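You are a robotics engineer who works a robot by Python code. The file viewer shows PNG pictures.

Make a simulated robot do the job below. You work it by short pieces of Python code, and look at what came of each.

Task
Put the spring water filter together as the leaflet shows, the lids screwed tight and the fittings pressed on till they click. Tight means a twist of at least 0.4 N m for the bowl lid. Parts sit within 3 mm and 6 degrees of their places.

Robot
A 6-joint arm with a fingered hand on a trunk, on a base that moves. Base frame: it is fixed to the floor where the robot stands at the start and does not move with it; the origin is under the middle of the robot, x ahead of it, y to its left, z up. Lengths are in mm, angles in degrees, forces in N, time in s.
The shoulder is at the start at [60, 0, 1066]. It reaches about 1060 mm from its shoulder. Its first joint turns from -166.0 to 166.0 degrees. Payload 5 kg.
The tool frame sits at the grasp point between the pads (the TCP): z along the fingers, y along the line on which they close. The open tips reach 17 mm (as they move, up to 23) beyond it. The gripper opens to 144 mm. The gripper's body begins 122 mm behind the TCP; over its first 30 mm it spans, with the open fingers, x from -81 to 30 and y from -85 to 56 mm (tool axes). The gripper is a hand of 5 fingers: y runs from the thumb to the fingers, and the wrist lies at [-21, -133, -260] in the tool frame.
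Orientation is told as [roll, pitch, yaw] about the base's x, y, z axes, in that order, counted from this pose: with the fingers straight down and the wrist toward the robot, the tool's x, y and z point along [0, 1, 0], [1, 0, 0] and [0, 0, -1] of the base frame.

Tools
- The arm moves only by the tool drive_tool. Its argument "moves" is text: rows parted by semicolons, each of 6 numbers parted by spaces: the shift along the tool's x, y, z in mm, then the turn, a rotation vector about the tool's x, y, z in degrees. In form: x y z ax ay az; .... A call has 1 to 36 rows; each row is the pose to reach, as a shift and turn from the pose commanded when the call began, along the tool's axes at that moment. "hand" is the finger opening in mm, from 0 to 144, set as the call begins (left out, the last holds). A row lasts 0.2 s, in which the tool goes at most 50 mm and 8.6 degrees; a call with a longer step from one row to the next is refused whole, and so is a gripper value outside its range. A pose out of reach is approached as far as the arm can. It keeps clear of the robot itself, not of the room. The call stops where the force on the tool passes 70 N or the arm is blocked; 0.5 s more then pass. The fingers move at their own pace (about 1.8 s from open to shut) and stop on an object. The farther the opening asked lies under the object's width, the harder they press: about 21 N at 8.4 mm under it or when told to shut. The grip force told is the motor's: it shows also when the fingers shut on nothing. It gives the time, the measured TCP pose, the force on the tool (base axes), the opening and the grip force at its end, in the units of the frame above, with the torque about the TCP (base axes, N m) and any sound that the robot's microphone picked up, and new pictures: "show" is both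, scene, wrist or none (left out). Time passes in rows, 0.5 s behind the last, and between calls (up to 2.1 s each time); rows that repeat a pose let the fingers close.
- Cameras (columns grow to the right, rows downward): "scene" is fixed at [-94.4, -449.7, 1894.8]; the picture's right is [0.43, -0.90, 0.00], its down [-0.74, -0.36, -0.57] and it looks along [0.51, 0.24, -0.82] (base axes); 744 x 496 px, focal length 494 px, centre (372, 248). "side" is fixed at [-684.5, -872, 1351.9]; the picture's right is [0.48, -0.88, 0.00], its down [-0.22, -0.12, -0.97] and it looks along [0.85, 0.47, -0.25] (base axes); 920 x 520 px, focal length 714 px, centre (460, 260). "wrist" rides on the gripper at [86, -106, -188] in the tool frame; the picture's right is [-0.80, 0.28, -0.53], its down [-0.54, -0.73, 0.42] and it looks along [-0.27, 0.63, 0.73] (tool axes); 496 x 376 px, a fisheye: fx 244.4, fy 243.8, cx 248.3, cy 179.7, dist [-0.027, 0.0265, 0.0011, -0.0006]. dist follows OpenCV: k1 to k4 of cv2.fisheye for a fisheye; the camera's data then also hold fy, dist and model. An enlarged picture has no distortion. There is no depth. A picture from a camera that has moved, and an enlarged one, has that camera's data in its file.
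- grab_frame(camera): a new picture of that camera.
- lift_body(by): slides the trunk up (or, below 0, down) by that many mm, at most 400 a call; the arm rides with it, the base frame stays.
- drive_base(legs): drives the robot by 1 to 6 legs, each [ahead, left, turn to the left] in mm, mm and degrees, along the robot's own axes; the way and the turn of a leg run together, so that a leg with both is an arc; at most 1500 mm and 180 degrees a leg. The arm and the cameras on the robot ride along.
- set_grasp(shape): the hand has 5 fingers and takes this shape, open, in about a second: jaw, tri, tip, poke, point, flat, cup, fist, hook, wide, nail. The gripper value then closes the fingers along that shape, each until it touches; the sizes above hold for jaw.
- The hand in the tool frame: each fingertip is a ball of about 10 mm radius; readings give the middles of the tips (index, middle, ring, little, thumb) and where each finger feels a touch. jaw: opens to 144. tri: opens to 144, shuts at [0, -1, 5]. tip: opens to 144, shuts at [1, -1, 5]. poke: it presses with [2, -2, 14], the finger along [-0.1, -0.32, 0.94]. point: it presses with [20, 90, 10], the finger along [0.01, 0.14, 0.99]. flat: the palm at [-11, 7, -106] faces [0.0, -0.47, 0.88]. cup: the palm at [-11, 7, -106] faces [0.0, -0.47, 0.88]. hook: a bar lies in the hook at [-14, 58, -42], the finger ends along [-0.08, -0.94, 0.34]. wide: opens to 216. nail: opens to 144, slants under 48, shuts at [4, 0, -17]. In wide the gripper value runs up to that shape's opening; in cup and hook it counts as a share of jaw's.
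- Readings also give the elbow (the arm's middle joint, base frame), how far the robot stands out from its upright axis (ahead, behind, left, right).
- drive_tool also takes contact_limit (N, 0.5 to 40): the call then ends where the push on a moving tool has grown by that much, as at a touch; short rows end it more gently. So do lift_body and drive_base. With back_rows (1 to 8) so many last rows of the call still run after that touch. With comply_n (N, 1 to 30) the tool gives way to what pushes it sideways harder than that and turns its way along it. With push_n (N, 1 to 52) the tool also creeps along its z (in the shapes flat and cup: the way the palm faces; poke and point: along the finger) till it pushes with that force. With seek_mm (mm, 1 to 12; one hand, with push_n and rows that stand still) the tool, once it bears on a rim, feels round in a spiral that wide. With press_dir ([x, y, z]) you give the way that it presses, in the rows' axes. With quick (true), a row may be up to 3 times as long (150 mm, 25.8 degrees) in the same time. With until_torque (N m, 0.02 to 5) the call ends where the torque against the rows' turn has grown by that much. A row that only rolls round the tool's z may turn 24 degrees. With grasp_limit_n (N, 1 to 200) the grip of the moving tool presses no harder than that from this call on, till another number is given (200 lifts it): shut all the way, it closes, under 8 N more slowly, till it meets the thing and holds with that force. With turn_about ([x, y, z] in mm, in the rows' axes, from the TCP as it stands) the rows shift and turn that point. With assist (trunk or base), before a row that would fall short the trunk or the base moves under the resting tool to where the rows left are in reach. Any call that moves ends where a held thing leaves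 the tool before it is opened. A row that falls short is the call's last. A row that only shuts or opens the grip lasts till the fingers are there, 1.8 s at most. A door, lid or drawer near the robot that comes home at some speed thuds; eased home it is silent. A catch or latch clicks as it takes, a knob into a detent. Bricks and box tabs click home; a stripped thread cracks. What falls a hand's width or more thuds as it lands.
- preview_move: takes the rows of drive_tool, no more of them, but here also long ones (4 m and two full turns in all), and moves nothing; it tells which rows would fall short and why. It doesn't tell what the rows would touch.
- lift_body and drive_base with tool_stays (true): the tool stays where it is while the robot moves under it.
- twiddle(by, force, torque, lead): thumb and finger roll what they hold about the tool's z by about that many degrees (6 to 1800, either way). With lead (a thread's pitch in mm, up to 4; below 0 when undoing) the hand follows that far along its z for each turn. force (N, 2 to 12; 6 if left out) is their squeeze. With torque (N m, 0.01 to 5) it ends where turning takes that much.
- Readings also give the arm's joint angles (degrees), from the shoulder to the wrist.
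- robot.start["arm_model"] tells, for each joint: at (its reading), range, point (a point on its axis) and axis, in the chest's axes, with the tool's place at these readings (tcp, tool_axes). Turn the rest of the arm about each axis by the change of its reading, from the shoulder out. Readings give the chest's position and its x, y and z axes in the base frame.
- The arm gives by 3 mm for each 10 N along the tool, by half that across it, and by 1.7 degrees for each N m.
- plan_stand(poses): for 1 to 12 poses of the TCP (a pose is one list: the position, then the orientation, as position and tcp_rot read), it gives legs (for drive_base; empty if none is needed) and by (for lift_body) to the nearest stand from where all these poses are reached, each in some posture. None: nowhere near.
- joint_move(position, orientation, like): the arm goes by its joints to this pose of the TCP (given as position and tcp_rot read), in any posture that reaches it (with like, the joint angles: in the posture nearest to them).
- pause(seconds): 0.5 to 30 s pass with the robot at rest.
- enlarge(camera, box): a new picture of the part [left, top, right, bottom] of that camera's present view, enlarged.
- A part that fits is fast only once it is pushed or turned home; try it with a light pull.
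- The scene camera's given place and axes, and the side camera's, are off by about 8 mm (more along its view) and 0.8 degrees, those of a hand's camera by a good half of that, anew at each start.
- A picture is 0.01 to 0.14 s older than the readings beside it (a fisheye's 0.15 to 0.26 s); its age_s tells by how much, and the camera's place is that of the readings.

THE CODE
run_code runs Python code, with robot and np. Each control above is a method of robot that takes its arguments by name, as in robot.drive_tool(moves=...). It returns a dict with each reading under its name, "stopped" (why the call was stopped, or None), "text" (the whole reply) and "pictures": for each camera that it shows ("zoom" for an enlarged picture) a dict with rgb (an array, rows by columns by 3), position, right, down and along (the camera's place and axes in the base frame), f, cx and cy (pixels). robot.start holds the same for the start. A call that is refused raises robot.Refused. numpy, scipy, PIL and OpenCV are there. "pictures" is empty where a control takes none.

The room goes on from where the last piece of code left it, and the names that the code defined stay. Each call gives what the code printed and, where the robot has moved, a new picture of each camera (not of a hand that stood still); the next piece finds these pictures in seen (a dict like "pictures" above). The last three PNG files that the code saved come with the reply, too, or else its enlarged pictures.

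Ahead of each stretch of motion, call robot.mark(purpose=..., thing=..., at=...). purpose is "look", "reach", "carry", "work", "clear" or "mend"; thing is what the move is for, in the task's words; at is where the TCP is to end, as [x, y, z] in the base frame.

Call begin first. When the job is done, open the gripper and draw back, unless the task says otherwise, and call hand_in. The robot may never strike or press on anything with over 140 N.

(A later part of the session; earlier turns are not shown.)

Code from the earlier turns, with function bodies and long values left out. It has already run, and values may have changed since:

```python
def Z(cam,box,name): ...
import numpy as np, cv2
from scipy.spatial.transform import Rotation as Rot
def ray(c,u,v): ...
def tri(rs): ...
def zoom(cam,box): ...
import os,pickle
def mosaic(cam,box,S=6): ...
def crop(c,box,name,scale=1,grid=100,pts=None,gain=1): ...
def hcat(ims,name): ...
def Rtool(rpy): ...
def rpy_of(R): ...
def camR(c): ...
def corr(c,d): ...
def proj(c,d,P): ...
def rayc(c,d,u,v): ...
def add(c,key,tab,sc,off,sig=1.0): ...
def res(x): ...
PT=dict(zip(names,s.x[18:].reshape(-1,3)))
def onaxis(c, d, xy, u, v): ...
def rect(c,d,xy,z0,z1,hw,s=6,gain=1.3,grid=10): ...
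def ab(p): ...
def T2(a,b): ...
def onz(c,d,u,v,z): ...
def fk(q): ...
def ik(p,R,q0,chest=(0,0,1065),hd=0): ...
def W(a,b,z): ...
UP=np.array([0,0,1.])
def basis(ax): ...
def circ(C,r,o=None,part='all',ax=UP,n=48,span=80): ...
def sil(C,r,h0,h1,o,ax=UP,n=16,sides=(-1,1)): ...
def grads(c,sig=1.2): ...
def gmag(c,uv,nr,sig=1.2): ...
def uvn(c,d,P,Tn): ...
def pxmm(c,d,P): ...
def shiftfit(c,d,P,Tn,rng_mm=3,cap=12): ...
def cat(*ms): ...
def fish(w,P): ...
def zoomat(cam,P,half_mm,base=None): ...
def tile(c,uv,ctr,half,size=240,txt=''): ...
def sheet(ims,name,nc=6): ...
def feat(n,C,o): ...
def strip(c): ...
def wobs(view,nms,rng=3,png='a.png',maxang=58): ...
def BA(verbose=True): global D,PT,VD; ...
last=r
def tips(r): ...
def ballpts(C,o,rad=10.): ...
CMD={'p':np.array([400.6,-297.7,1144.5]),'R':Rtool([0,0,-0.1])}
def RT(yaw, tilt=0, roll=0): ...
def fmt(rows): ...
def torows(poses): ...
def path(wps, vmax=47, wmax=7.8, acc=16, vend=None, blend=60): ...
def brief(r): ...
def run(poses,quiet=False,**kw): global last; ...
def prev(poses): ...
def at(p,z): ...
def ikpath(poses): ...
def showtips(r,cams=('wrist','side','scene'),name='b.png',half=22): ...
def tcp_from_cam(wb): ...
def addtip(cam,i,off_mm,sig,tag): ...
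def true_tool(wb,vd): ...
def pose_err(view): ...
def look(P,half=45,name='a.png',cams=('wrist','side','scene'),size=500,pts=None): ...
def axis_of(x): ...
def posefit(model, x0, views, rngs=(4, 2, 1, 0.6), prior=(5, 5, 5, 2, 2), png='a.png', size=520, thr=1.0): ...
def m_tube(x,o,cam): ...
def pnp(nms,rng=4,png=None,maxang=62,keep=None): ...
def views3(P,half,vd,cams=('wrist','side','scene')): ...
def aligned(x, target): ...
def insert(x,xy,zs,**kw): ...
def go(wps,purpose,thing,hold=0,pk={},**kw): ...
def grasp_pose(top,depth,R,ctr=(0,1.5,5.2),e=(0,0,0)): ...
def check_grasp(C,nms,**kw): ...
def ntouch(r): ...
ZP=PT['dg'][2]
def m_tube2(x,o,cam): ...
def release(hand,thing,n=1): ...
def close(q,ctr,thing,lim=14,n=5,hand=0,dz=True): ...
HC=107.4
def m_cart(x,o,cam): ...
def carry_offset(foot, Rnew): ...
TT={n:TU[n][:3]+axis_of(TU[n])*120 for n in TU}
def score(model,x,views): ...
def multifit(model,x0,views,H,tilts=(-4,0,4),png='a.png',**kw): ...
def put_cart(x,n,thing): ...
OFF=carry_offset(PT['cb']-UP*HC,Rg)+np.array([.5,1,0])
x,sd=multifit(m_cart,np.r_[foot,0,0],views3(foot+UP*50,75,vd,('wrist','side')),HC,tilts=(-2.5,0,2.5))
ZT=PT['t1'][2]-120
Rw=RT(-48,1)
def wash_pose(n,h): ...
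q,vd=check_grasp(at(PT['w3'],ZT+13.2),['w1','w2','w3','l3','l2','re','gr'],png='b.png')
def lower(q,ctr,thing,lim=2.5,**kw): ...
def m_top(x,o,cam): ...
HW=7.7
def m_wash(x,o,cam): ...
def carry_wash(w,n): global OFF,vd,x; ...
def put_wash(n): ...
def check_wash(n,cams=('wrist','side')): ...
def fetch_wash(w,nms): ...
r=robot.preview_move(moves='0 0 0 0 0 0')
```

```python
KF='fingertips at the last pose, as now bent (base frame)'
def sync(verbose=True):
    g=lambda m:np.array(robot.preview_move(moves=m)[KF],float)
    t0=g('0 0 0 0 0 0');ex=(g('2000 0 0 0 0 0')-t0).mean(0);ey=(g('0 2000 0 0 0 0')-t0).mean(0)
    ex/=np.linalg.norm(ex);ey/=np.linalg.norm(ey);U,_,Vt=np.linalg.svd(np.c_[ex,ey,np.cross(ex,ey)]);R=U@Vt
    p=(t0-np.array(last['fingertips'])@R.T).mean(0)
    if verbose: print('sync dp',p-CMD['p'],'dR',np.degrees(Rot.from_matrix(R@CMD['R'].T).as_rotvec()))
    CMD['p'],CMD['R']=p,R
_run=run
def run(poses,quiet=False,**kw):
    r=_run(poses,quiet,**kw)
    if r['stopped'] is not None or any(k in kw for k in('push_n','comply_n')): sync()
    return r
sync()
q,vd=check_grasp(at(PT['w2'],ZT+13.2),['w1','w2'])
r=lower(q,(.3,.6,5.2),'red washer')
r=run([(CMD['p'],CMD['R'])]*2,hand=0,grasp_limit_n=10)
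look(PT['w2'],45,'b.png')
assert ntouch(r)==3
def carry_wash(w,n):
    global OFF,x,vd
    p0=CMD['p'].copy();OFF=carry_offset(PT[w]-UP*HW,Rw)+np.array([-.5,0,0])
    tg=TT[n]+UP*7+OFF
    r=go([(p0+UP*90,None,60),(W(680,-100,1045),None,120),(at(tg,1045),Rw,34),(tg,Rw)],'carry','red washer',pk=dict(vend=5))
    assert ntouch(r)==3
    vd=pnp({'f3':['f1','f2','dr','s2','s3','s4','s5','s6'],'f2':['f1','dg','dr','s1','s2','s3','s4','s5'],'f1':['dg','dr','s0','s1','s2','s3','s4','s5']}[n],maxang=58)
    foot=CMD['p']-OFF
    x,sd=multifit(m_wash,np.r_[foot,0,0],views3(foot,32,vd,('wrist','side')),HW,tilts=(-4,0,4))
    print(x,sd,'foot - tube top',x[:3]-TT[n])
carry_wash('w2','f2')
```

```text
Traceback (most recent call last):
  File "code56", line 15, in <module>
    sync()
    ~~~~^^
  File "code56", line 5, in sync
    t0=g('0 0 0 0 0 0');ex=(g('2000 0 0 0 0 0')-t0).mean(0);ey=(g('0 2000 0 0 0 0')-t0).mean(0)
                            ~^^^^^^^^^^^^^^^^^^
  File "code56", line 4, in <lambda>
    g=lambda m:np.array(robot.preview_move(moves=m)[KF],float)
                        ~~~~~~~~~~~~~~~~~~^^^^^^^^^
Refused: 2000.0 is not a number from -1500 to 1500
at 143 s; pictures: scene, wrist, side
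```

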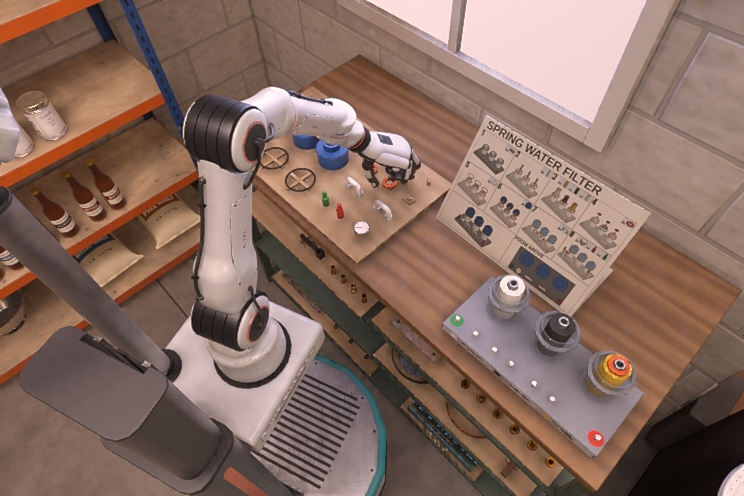

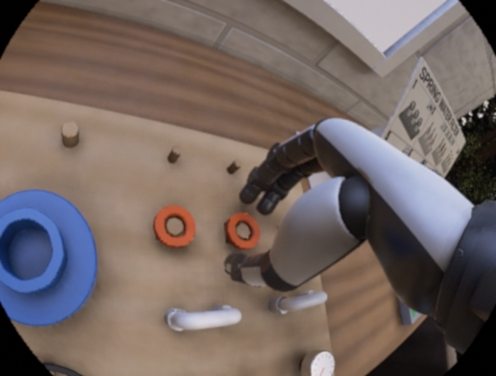

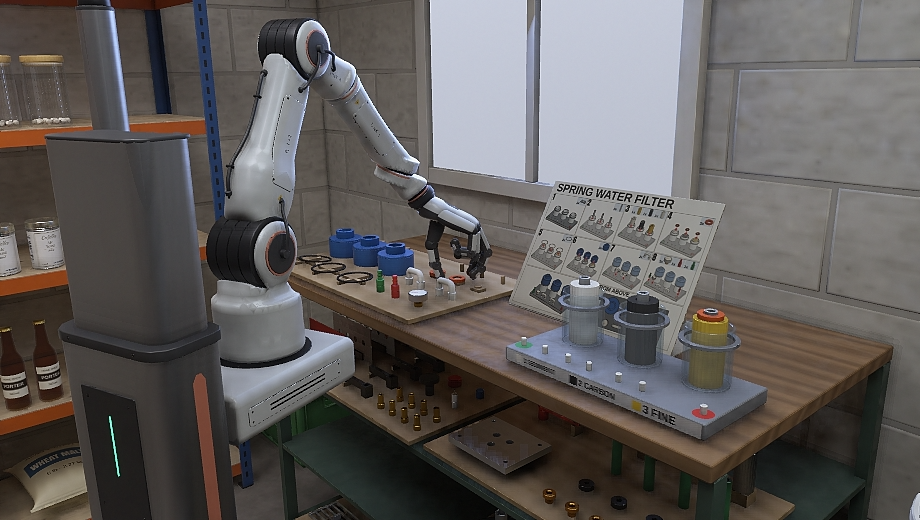

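```python
def sync(verbose=True):
    g=lambda m:np.array(robot.preview_move(moves=m)[KF],float)
    t0=g('0 0 0 0 0 0');ex=(g('1400 0 0 0 0 0')-t0).mean(0);ey=(g('0 1400 0 0 0 0')-t0).mean(0)
    ex/=np.linalg.norm(ex);ey/=np.linalg.norm(ey);U,_,Vt=np.linalg.svd(np.c_[ex,ey,np.cross(ex,ey)]);R=U@Vt
    p=(t0-np.array(last['fingertips'])@R.T).mean(0)
    if verbose: print('sync dp',p-CMD['p'],'dR',np.degrees(Rot.from_matrix(R@CMD['R'].T).as_rotvec()))
    CMD['p'],CMD['R']=p,R
sync()
q,vd=check_grasp(at(PT['w2'],ZT+13.2),['w1','w2'])
r=lower(q,(.3,.6,5.2),'red washer')
r=run([(CMD['p'],CMD['R'])]*2,hand=0,grasp_limit_n=10)
look(PT['w2'],45,'b.png')
assert ntouch(r)==3
def carry_wash(w,n):
    global OFF,x,vd
    p0=CMD['p'].copy();OFF=carry_offset(PT[w]-UP*HW,Rw)+np.array([-.5,0,0])
    tg=TT[n]+UP*7+OFF
    r=go([(p0+UP*90,None,60),(W(680,-100,1045),None,120),(at(tg,1045),Rw,34),(tg,Rw)],'carry','red washer',pk=dict(vend=5))
    assert ntouch(r)==3
    vd=pnp({'f3':['f1','f2','dr','s2','s3','s4','s5','s6'],'f2':['f1','dg','dr','s1','s2','s3','s4','s5'],'f1':['dg','dr','s0','s1','s2','s3','s4','s5']}[n],maxang=58)
    foot=CMD['p']-OFF
    x,sd=multifit(m_wash,np.r_[foot,0,0],views3(foot,32,vd,('wrist','side')),HW,tilts=(-4,0,4))
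    print(x,sd,'foot - tube top',x[:3]-TT[n])
carry_wash('w2','f2')
```

```text
sync dp [0.22 0.99 3.34] dR [ 0.39  0.02 -0.06]
pnp [ 0.01  0.63  0.41 -0.02 -0.01 -0.01] {'w1': 0.5, 'w2': 0.5}
true-cmd [-0.65  1.7   1.69] part in tool [-0.75  1.73 15.84]
t 144.9 stop stopped in row 4: the force on the tool changed by as much as was asked; the commanded pose now lies on the row's line, as far along as the tool got pos [751.0, -67.4, 873.2] rot [0.1, -0.8, -48.2] dcmd [0. 0. 0.] F [0.1, 0.0, -0.3] T [0.01, 0.04, -0.04] open 55.1 grip 0.0
    fingertips: [[12.4, 37.2, 5.9], [-12.4, 38.2, 5.1], [-36.3, -10.7, -78.1], [-50.9, -13.4, -87.9], [0.2, -39.0, 4.8]]
    touch: [-, -, -, -, [5.5, -44.2, 18.2]]
    joint angles: [-2.9, 19.1, 0.0, 114.4, -67.5, 40.0, 86.1]
    joints allow a turn about the tool's z of: [180.0, -30.0]
    stopped in row 4: the force on the tool changed by as much as was asked; the commanded pose now lies on the row's line, as far along as the tool got
sync dp [-0.95 -0.74  0.41] dR [ 0.15 -0.07  0.15]
t 146.8 stop None pos [751.0, -67.4, 873.4] rot [0.1, -0.8, -48.2] dcmd [ 0.95  0.74 -0.21] F [0.4, 1.1, 0.9] T [-0.02, -0.02, 0.05] open 30.9 grip 8.3
    mean force: [-0.23, 0.17, 0.86]
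    fingertips: [[12.0, 25.3, 5.3], [-11.6, 24.6, 6.9], [-34.9, -8.6, -87.8], [-50.5, -9.8, -95.7], [0.6, -28.3, 4.5]]
    touch: [[11.2, 18.0, 6.1], [-9.2, 17.0, 5.3], -, -, [1.1, -20.2, 4.1]]
    joint angles: [-2.9, 19.1, 0.0, 114.4, -67.6, 40.0, 86.2]
    joints allow a turn about the tool's z of: [180.0, -30.0]
t 151.4 stop None pos [458.9, -587.5, 1006.6] rot [0.2, -0.8, -48.2] dcmd [ 0.86 -1.14  0.22] F [0.5, 0.1, -0.2] T [0.01, 0.0, 0.01] open 31.0 grip 9.5
    fingertips: [[13.1, 25.9, 6.3], [-11.9, 20.4, 4.6], [-34.9, -5.7, -91.6], [-51.7, -7.6, -100.3], [1.2, -27.3, 4.1]]
    touch: [[11.4, 18.8, 6.0], [-8.6, 17.3, 3.0], -, -, [3.0, -17.5, 3.8]]
    joint angles: [69.3, 16.2, 0.0, 97.6, 14.6, 37.9, -47.4]
    joints allow a turn about the tool's z of: [10.0, -100.0]
pnp [ 1.18 -0.13 -0.55 -0.02 -0.02 -0.04] {'f1': 0.6, 'dg': 1.0, 'dr': 0.4, 's1': 1.7, 's2': 0.6, 's3': 0.9, 's4': 0.7, 's5': 0.6}
score 3.11
[ 461.27 -586.5   996.52   -0.01    1.69] [0.04 0.05 0.03 0.16 0.13] foot - tube top [ 2.64 -1.46  6.58]
at 151 s; pictures: scene, wrist, side, b.png, a.png
```

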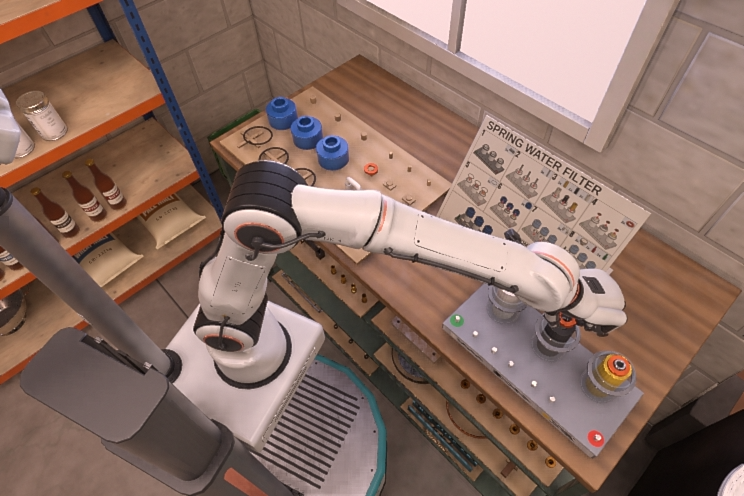

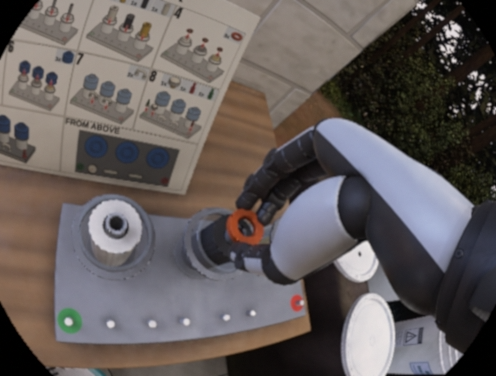

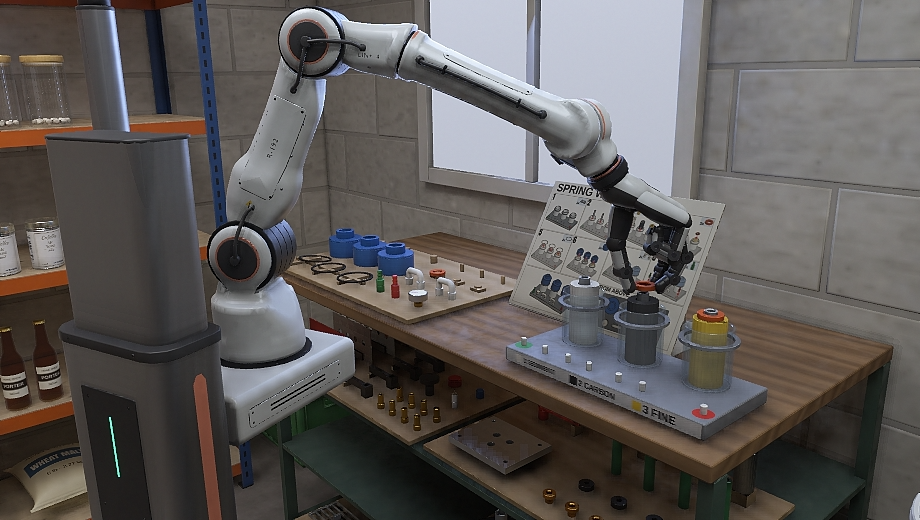

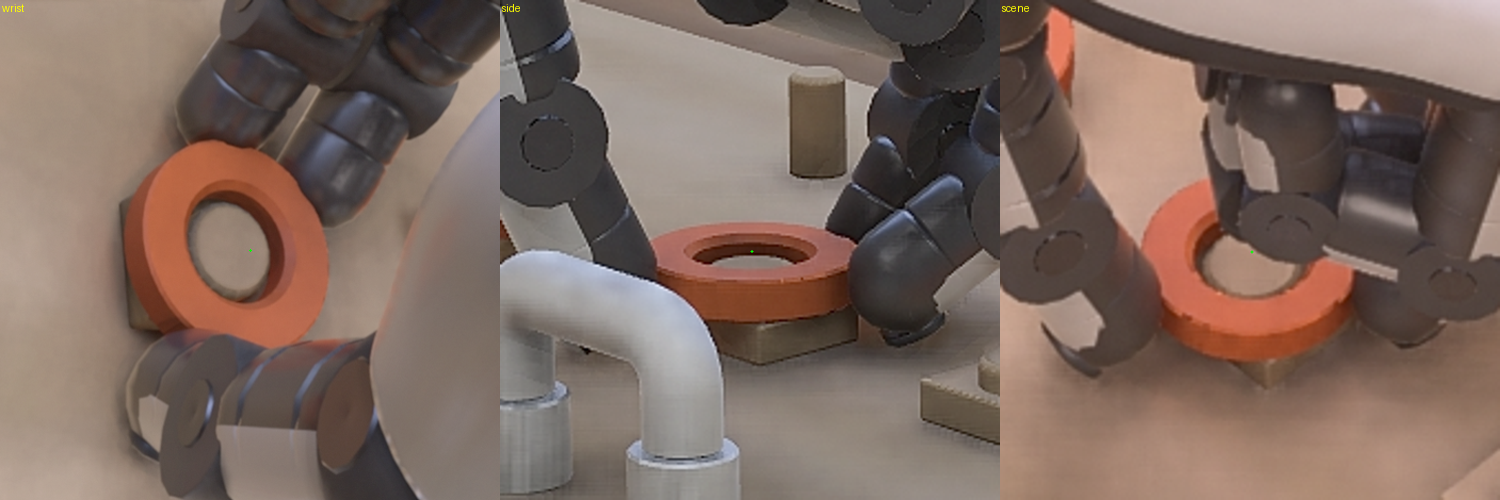

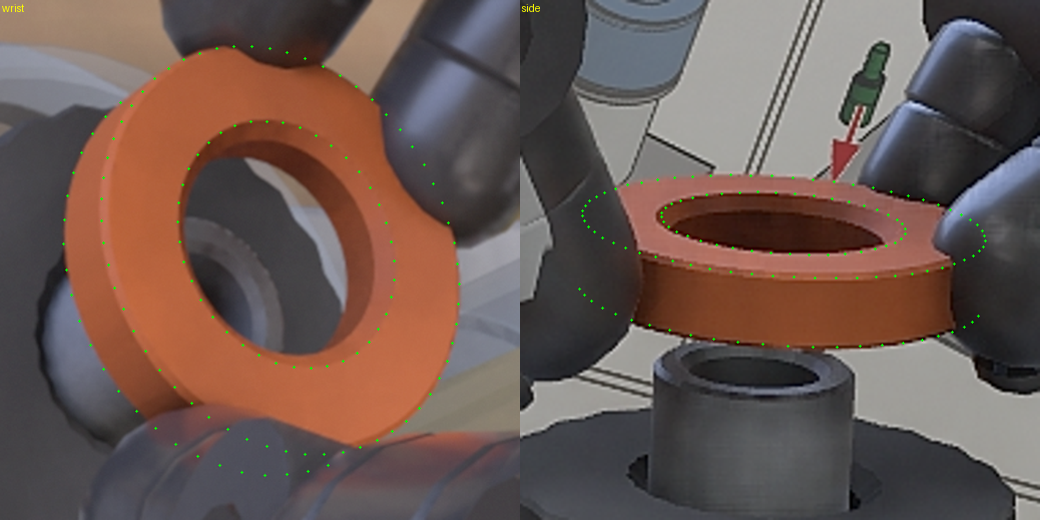

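```python
def put_wash(n):
    z0=TT[n][2];robot.mark(purpose='carry',thing='red washer',at=aligned(x,at(TT[n],z0-7))[0].tolist())
    return insert(x,TT[n],[z0+4,z0+2,z0-1,z0-4,z0-6.5],contact_limit=4)
r=put_wash('f2')
look(TT['f2']-UP*8,40,cams=('wrist','side'));
```

```text
t 152.8 stop None pos [455.1, -584.8, 994.6] rot [1.3, -1.9, -48.3] dcmd [-0.02  0.11  1.4 ] F [0.7, -0.7, 2.5] T [-0.06, 0.03, 0.01] open 28.3 grip 10.2
    fingertips: [[13.1, 25.9, 6.3], [-11.5, 22.4, 5.1], [-34.9, -5.7, -91.6], [-51.7, -7.6, -100.3], [1.2, -27.3, 4.1]]
    touch: [[11.0, 19.5, 6.6], [-14.8, 17.5, 11.2], -, -, [3.3, -18.6, 4.5]]
    joint angles: [70.4, 16.0, 0.0, 100.1, 20.5, 35.6, -52.1]
    joints allow a turn about the tool's z of: [10.0, -100.0]
foot z now ~ 984.5220893732811 target 983.443631867261
at 153 s; pictures: scene, wrist, side, a.png
```

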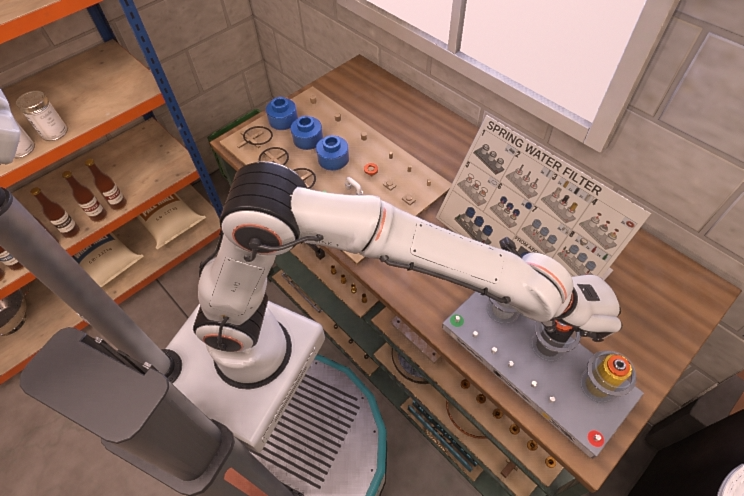

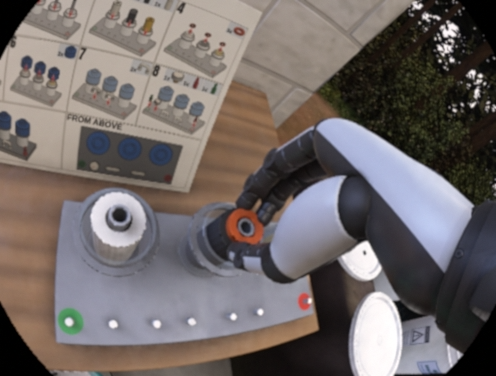

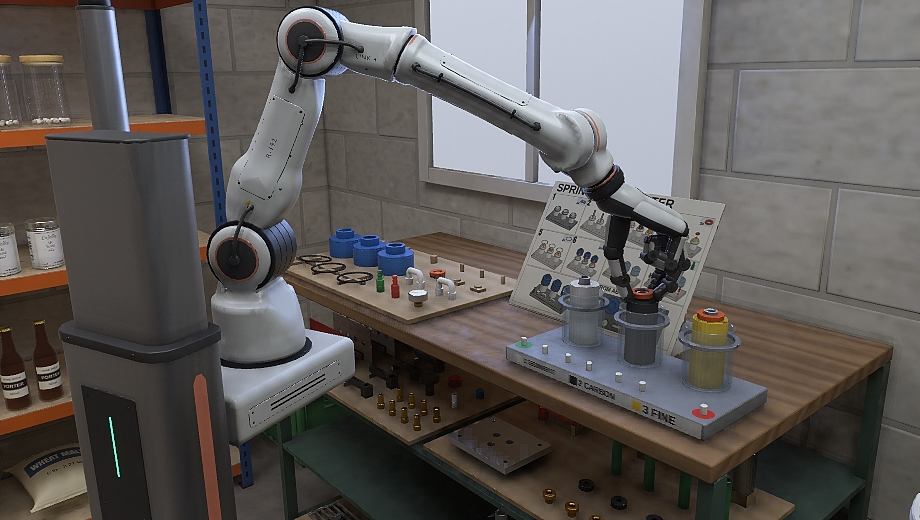

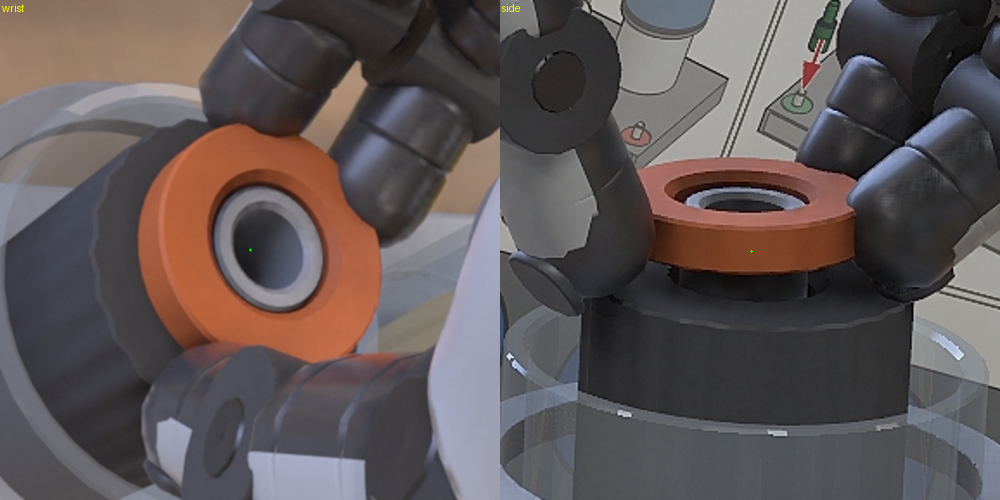

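```python
release(55,'red washer')
xx=check_wash('f2');assert abs(xx[2]-ZP-HC)<1.5 and np.abs(xx[3:]).max()<2.5
os.replace('b.png','c.png')
ET=np.array([-.5,1.5,1.])
tg=wash_pose('w1',24)
r=go([(CMD['p']+UP*52,None,40),(W(680,-60,1040),None,120),(tg+UP*90,Rw,60),(tg,Rw)],'reach','red washer',hand=55,pk=dict(vend=5))
q,vd=check_grasp(at(PT['w1'],ZT+13.2),['w1','l3','l2','re','gr'])
assert np.abs(q[:2]).max()<4.5 and 7<q[2]<15
r=close(q,(.3,.6,5.7),'red washer',lim=8,n=7)
look(PT['w1'],45,'b.png')
assert ntouch(r)==3
carry_wash('w1','f1')
```

```text
released t 154.5 open 54.3 touch None F [0.7, 0.3, 0.3]
pnp [-0.84 -0.54 -0.9   0.06 -0.06 -0.07] {'f1': 0.2, 'dg': 0.7, 'dr': 0.1, 's1': 1.7, 's2': 0.9, 's3': 0.9, 's4': 0.7, 's5': 0.6}
washer vs seat [-0.68  1.11  0.48] [-0.53 -0.25]
t 159.7 stop None pos [774.7, 2.2, 879.5] rot [-0.1, -0.8, -47.9] dcmd [-1.6   0.24  0.23] F [0.5, -0.8, 0.5] T [0.0, -0.04, 0.01] open 54.2 grip 0.1
    fingertips: [[13.3, 38.3, 6.1], [-11.8, 37.9, 6.2], [-34.9, -10.6, -78.4], [-52.4, -11.9, -87.5], [-0.6, -39.2, 5.1]]
    joint angles: [-10.7, 23.0, 0.0, 107.6, -65.8, 47.6, 85.4]
    joints allow a turn about the tool's z of: [170.0, -30.0]
pnp [ 1.89  0.84  1.01  0.05  0.07 -0.05] {'w1': 1.2, 'l3': 0.6, 're': 0.4}
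true-cmd [-1.13 -0.23  0.86] part in tool [ 1.96 -0.46 10.64]
t 161.5 stop None pos [777.2, 4.0, 873.8] rot [-0.2, -1.1, -48.0] dcmd [ 0.32  0.2  -0.52] F [0.9, -0.2, 0.4] T [0.02, -0.04, 0.0] open 28.8 grip 6.7
    mean force: [0.65, -0.22, 0.23]
    fingertips: [[13.2, 23.8, 7.2], [-12.0, 26.0, 6.5], [-34.2, -9.5, -87.3], [-50.8, -9.5, -94.9], [-0.7, -29.3, 4.4]]
    touch: [[10.6, 16.6, 6.9], [-9.3, 17.9, 4.9], -, -, [-0.5, -20.2, 4.6]]
    joint angles: [-10.9, 23.6, 0.0, 107.6, -66.3, 47.3, 86.3]
    joints allow a turn about the tool's z of: [170.0, -30.0]
t 165.9 stop None pos [500.8, -467.4, 1006.8] rot [-0.1, -1.0, -48.0] dcmd [-1.66  0.29 -0.26] F [0.2, -0.5, 0.1] T [0.04, 0.02, -0.01] open 27.3 grip 7.8
    fingertips: [[12.8, 22.5, 6.8], [-12.7, 25.1, 5.2], [-36.1, -6.2, -93.3], [-52.0, -8.2, -100.5], [-0.5, -28.7, 4.0]]
    touch: [[10.8, 15.3, 7.3], [-9.4, 16.9, 4.9], -, -, [-2.6, -21.1, 4.6]]
    joint angles: [58.5, 2.5, 0.0, 114.7, 7.2, 30.2, -29.5]
    joints allow a turn about the tool's z of: [0.0, 0.0]
pnp [ 0.4  -0.87  0.09  0.03  0.06  0.01] {'dg': 0.4, 'dr': 0.8, 's0': 0.8, 's1': 0.6, 's2': 0.5, 's3': 0.3, 's4': 0.5, 's5': 0.6}
score 3.2
[ 500.3  -468.76  994.72   -5.01    3.32] [0.05 0.05 0.03 0.15 0.14] foot - tube top [-2.2  -0.48  4.79]
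at 166 s; pictures: scene, wrist, side, c.png, b.png, a.png
```

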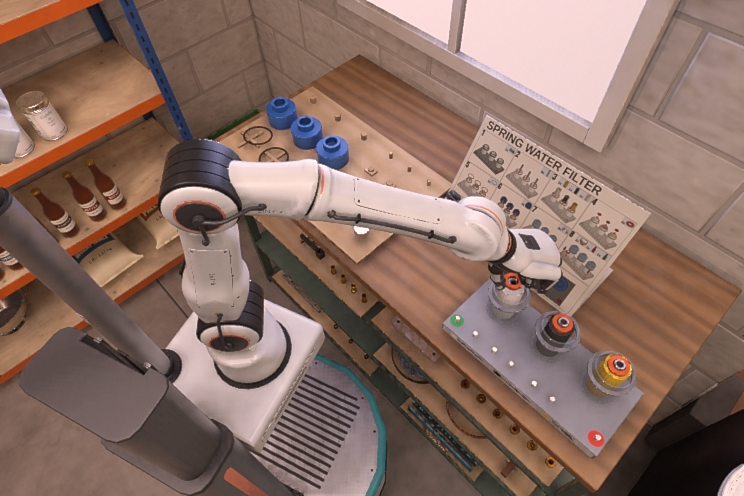

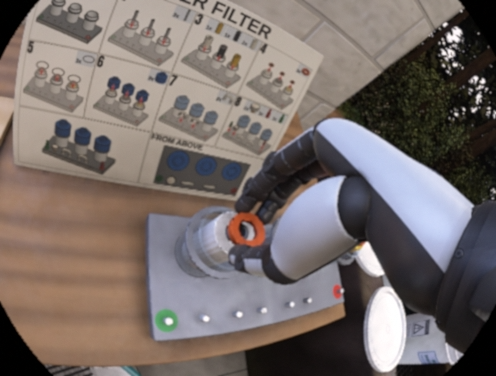

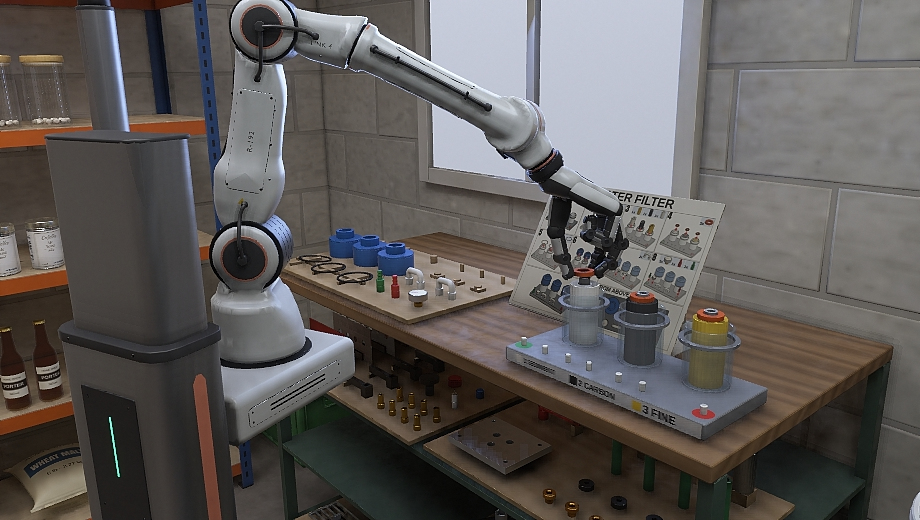

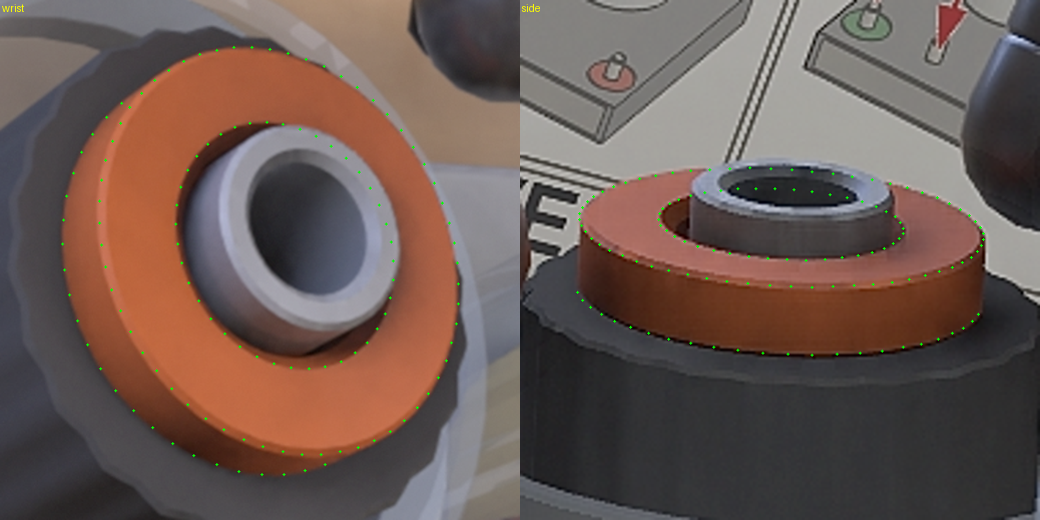

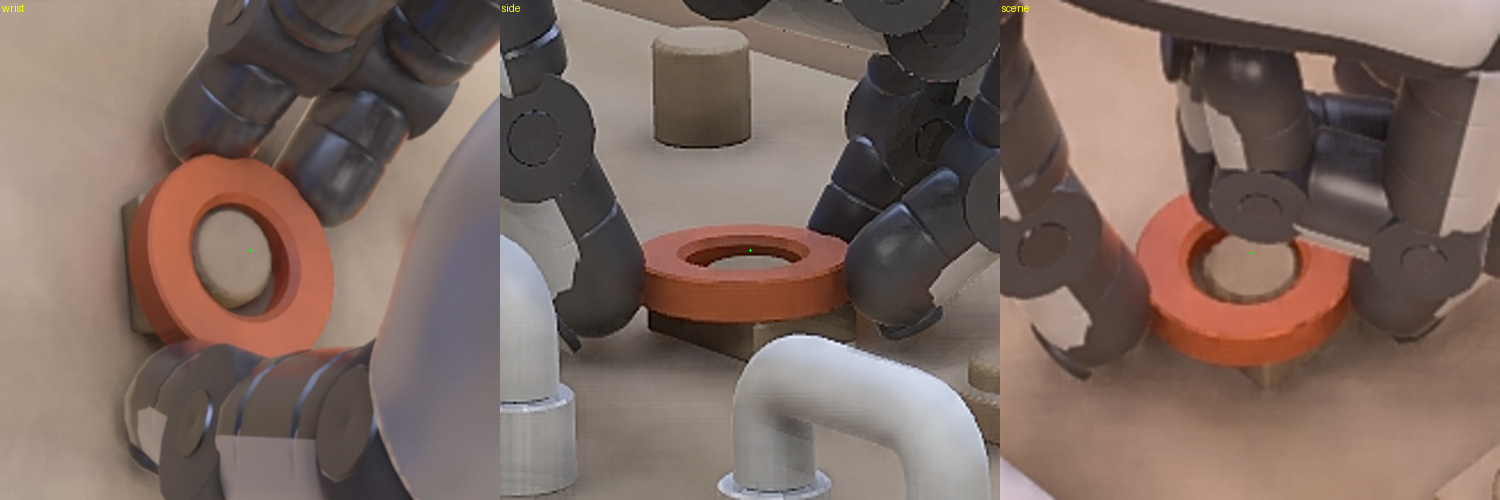

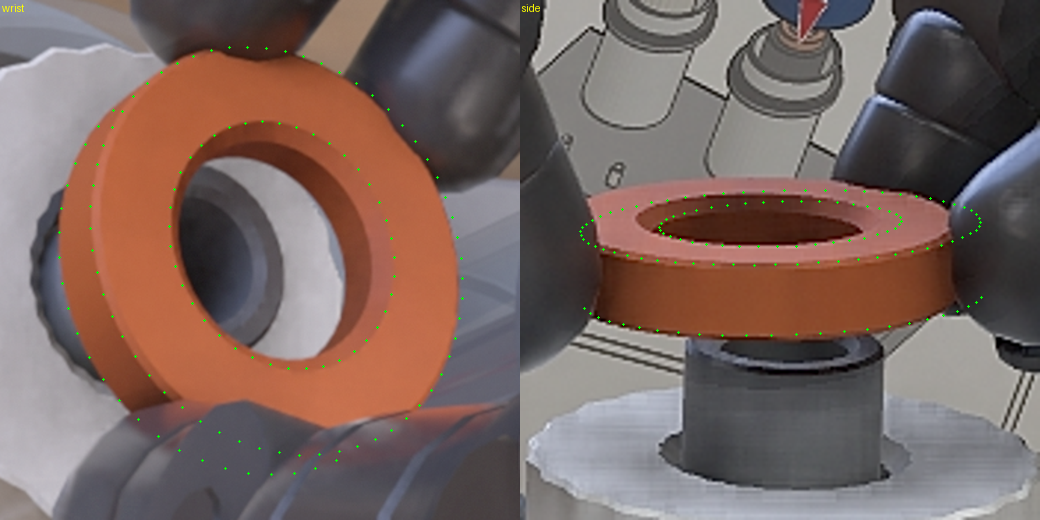

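```python
_multifit=multifit
def multifit(model,x0,views,H,tilts=(-4,0,4),png='a.png',depths=(-6,-3,3,6),**kw):
    cands=[]
    def tryit(x1):
        x,sd=posefit(model,x1,views,png=None,prior=(8,8,8,5,5),**kw);cands.append((score(model,x,views),x))
    for tx in tilts:
        for ty in tilts:
            x1=np.array(x0,float);top=x1[:3]+axis_of(x1)*H;x1[3:5]+=[tx,ty];x1[:3]=top-axis_of(x1)*H;tryit(x1)
    b=max(cands,key=lambda c:c[0])[1]
    for c,d in views[:2]:
        v=b[:3]-corr(c,d)[0];v/=np.linalg.norm(v)
        for t in depths:
            x1=b.copy();x1[:3]+=v*t;tryit(x1);x1=x1.copy();x1[3:5]=x0[3:5];tryit(x1)
    s,b=max(cands,key=lambda c:c[0])
    x,sd=posefit(model,b,views,rngs=(1,.6),png=png);print('score',round(s,2));return x,sd
foot=CMD['p']-OFF
x,sd=multifit(m_wash,np.r_[foot,0,0],views3(foot,32,vd),HW)
print(x,sd,'foot - tube top',x[:3]-TT['f1'])
```

```text
score 3.14
[ 500.13 -467.67  995.3    -2.92    2.08] [0.04 0.04 0.03 0.15 0.13] foot - tube top [-2.37  0.61  5.38]
at 166 s; pictures: a.png
```

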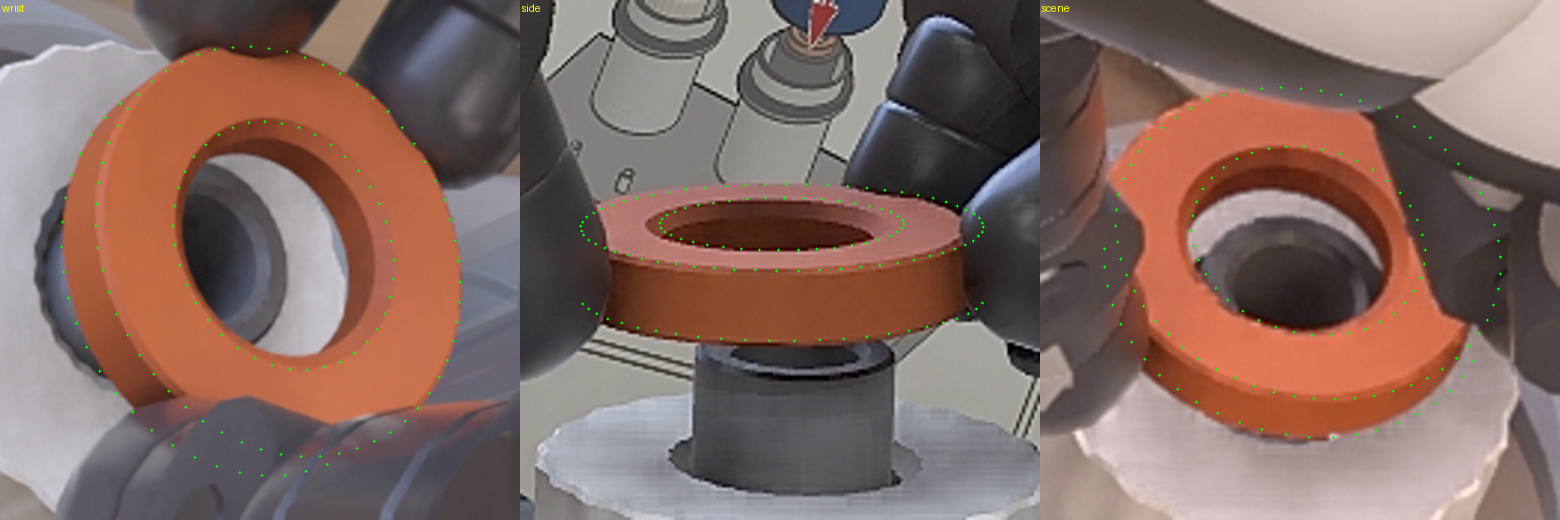

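```python
def m_wash2(x,o,cam):
    C=x[:3];ax=axis_of(x)
    return cat(circ(C+ax*(HW-.6),20,o,'near',ax,n=30,span=50),circ(C+ax*.3,19.9,o,'near',ax,n=30,span=50),circ(C+ax*HW,12,o,'all',ax,n=60),circ(C+ax*(HW-1.6),10.5,o,'far',ax,n=40))
x2,sd=multifit(m_wash2,x,views3(foot,32,vd,('side','scene')),HW,tilts=(0,),depths=(-2,2))
print(x2,sd,'foot - tube top',x2[:3]-TT['f1'])
x3,sd=posefit(m_wash2,x2,views3(foot,32,vd),rngs=(1,.6),png='b.png');print(x3)
```

```text
score 4.36
[ 499.79 -466.28  995.08   -2.67    2.53] [0.06 0.05 0.04 0.19 0.14] foot - tube top [-2.71  2.    5.16]
[ 499.78 -466.19  995.05   -2.32    2.62]
at 166 s; pictures: a.png, b.png
```

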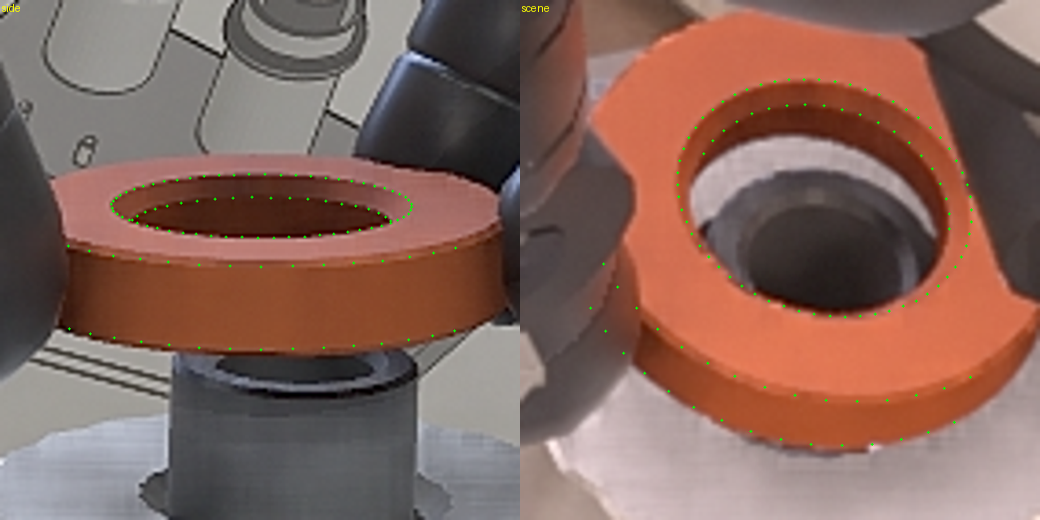

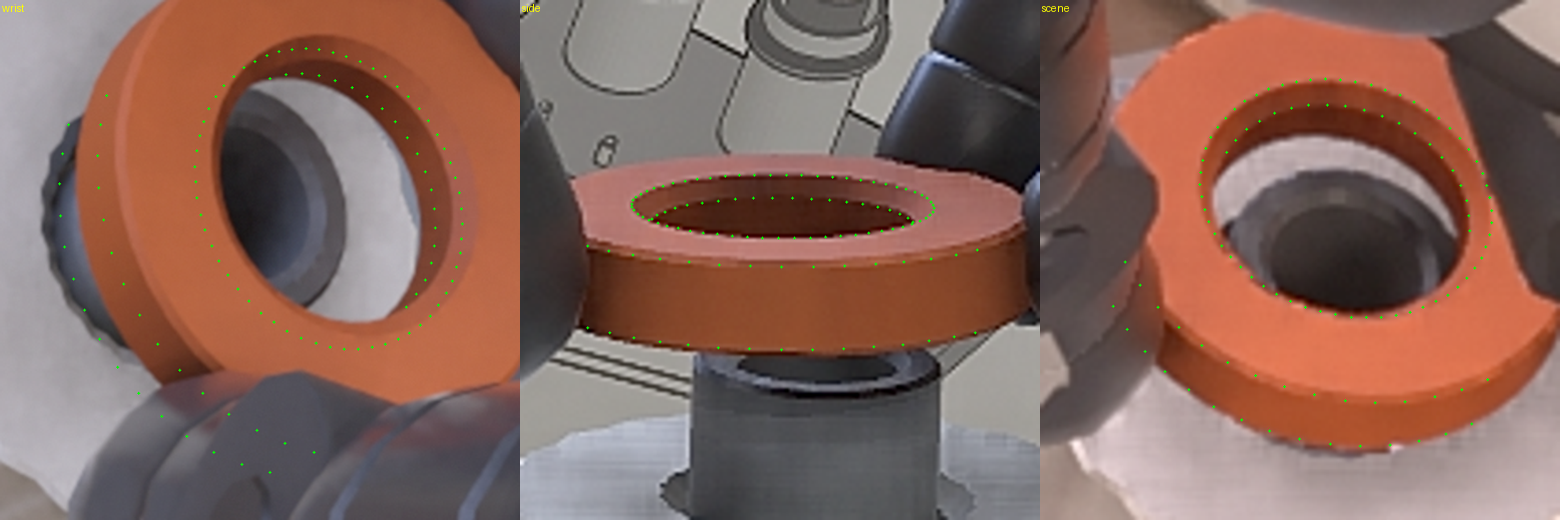

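```python
for i in range(3):
    z=zoomat('wrist',foot,32);print(z['position'],z['along'].round(4).tolist(),z['age_s'])
vd=pnp(['f1','dg','dr','s0','s1','s2','s3','s4','s5'],maxang=58,png='a.png')
x3,sd=posefit(m_wash2,x2,views3(foot,32,vd),rngs=(1,.6),png='b.png');print(x3)
```

```text
[ 492.2 -328.1 1193.1] [0.229, -0.6529, -0.722] 0.185
[ 492.2 -328.1 1193.1] [0.229, -0.6529, -0.722] 0.185
[ 492.2 -328.1 1193.1] [0.229, -0.6529, -0.722] 0.185
pnp [ 0.33 -0.78  0.11  0.04  0.07  0.01] {'f1': 0.2, 'dg': 0.3, 'dr': 0.8, 's0': 0.8, 's1': 0.5, 's2': 0.5, 's3': 0.3, 's4': 0.7, 's5': 0.7}
[ 499.79 -466.21  995.05   -2.33    2.59]
at 166 s; pictures: a.png, b.png
```

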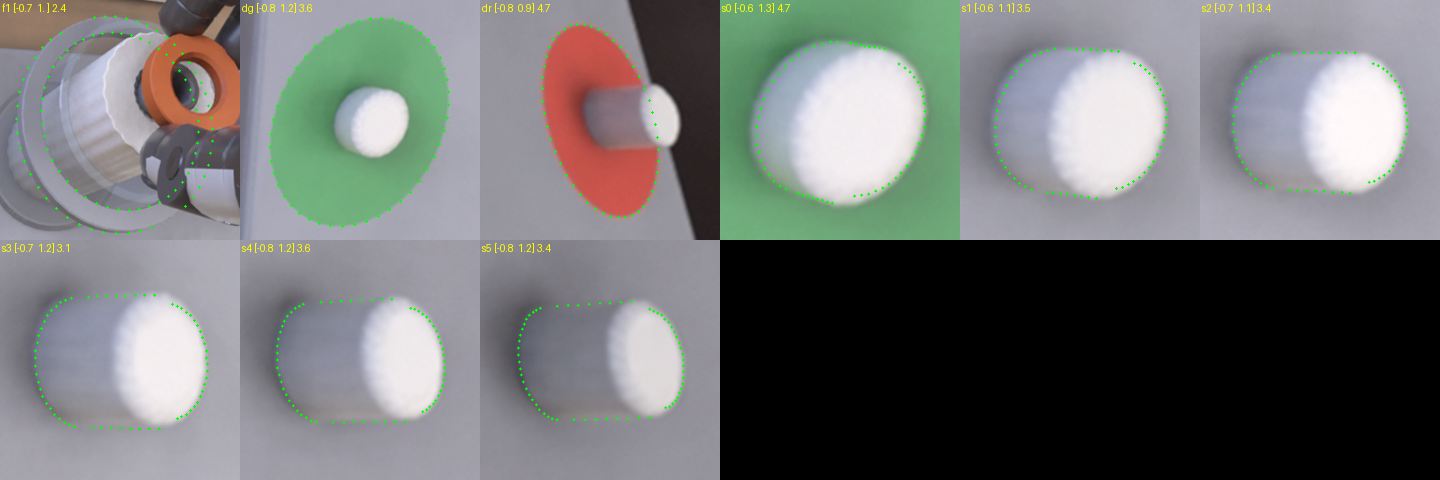

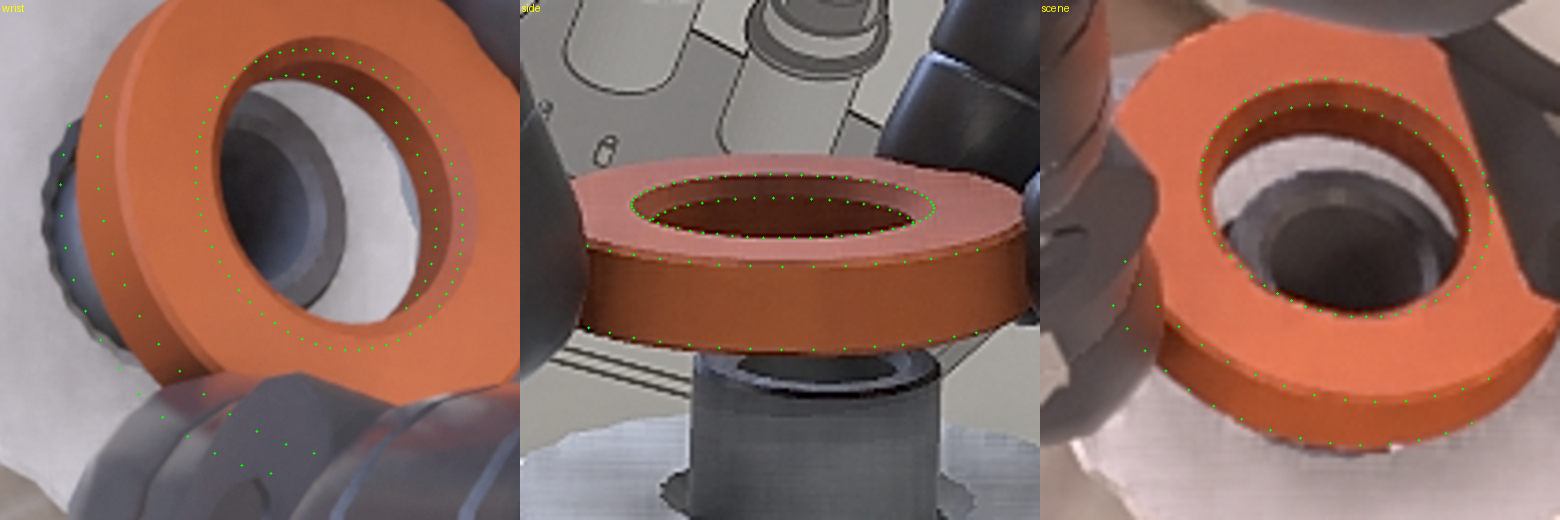

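```python
r=robot.pause(seconds=0.5);last=r;brief(r)
vd=pnp(['f1','dg','dr','s0','s1','s2','s3','s4','s5'],maxang=58)
x,sd=multifit(m_wash2,x2,views3(foot,32,vd),HW,tilts=(0,),depths=(-2,2));print(x,x[:3]-TT['f1'])
```

```text
t 166.4 stop None pos [500.9, -467.4, 1007.0] rot [-0.1, -1.0, -48.0] dcmd [-1.56  0.29 -0.06] F [-0.5, 0.6, 0.3] T [0.0, -0.01, 0.01] open 27.3 grip 7.9
    mean force: [0.02, -0.02, -0.31]
    fingertips: [[12.8, 22.5, 6.8], [-12.7, 25.1, 5.2], [-36.1, -6.2, -93.3], [-52.0, -8.2, -100.5], [-0.5, -28.7, 4.0]]
    touch: [[10.2, 16.0, 6.4], [-8.4, 16.1, 4.6], -, -, [-1.8, -21.5, 4.3]]
    joint angles: [58.5, 2.5, 0.0, 114.7, 7.2, 30.2, -29.5]
pnp [-0.87 -0.09  0.06 -0.01  0.04 -0.  ] {'f1': 1.3, 'dg': 0.7, 'dr': 0.7, 's0': 1.2, 's1': 0.5, 's2': 0.3, 's3': 0.6, 's4': 0.3, 's5': 0.6}
score 3.81
[ 500.04 -466.37  995.29   -2.24    2.31] [-2.46  1.91  5.37]
at 166 s; pictures: scene, wrist, side, a.png
```

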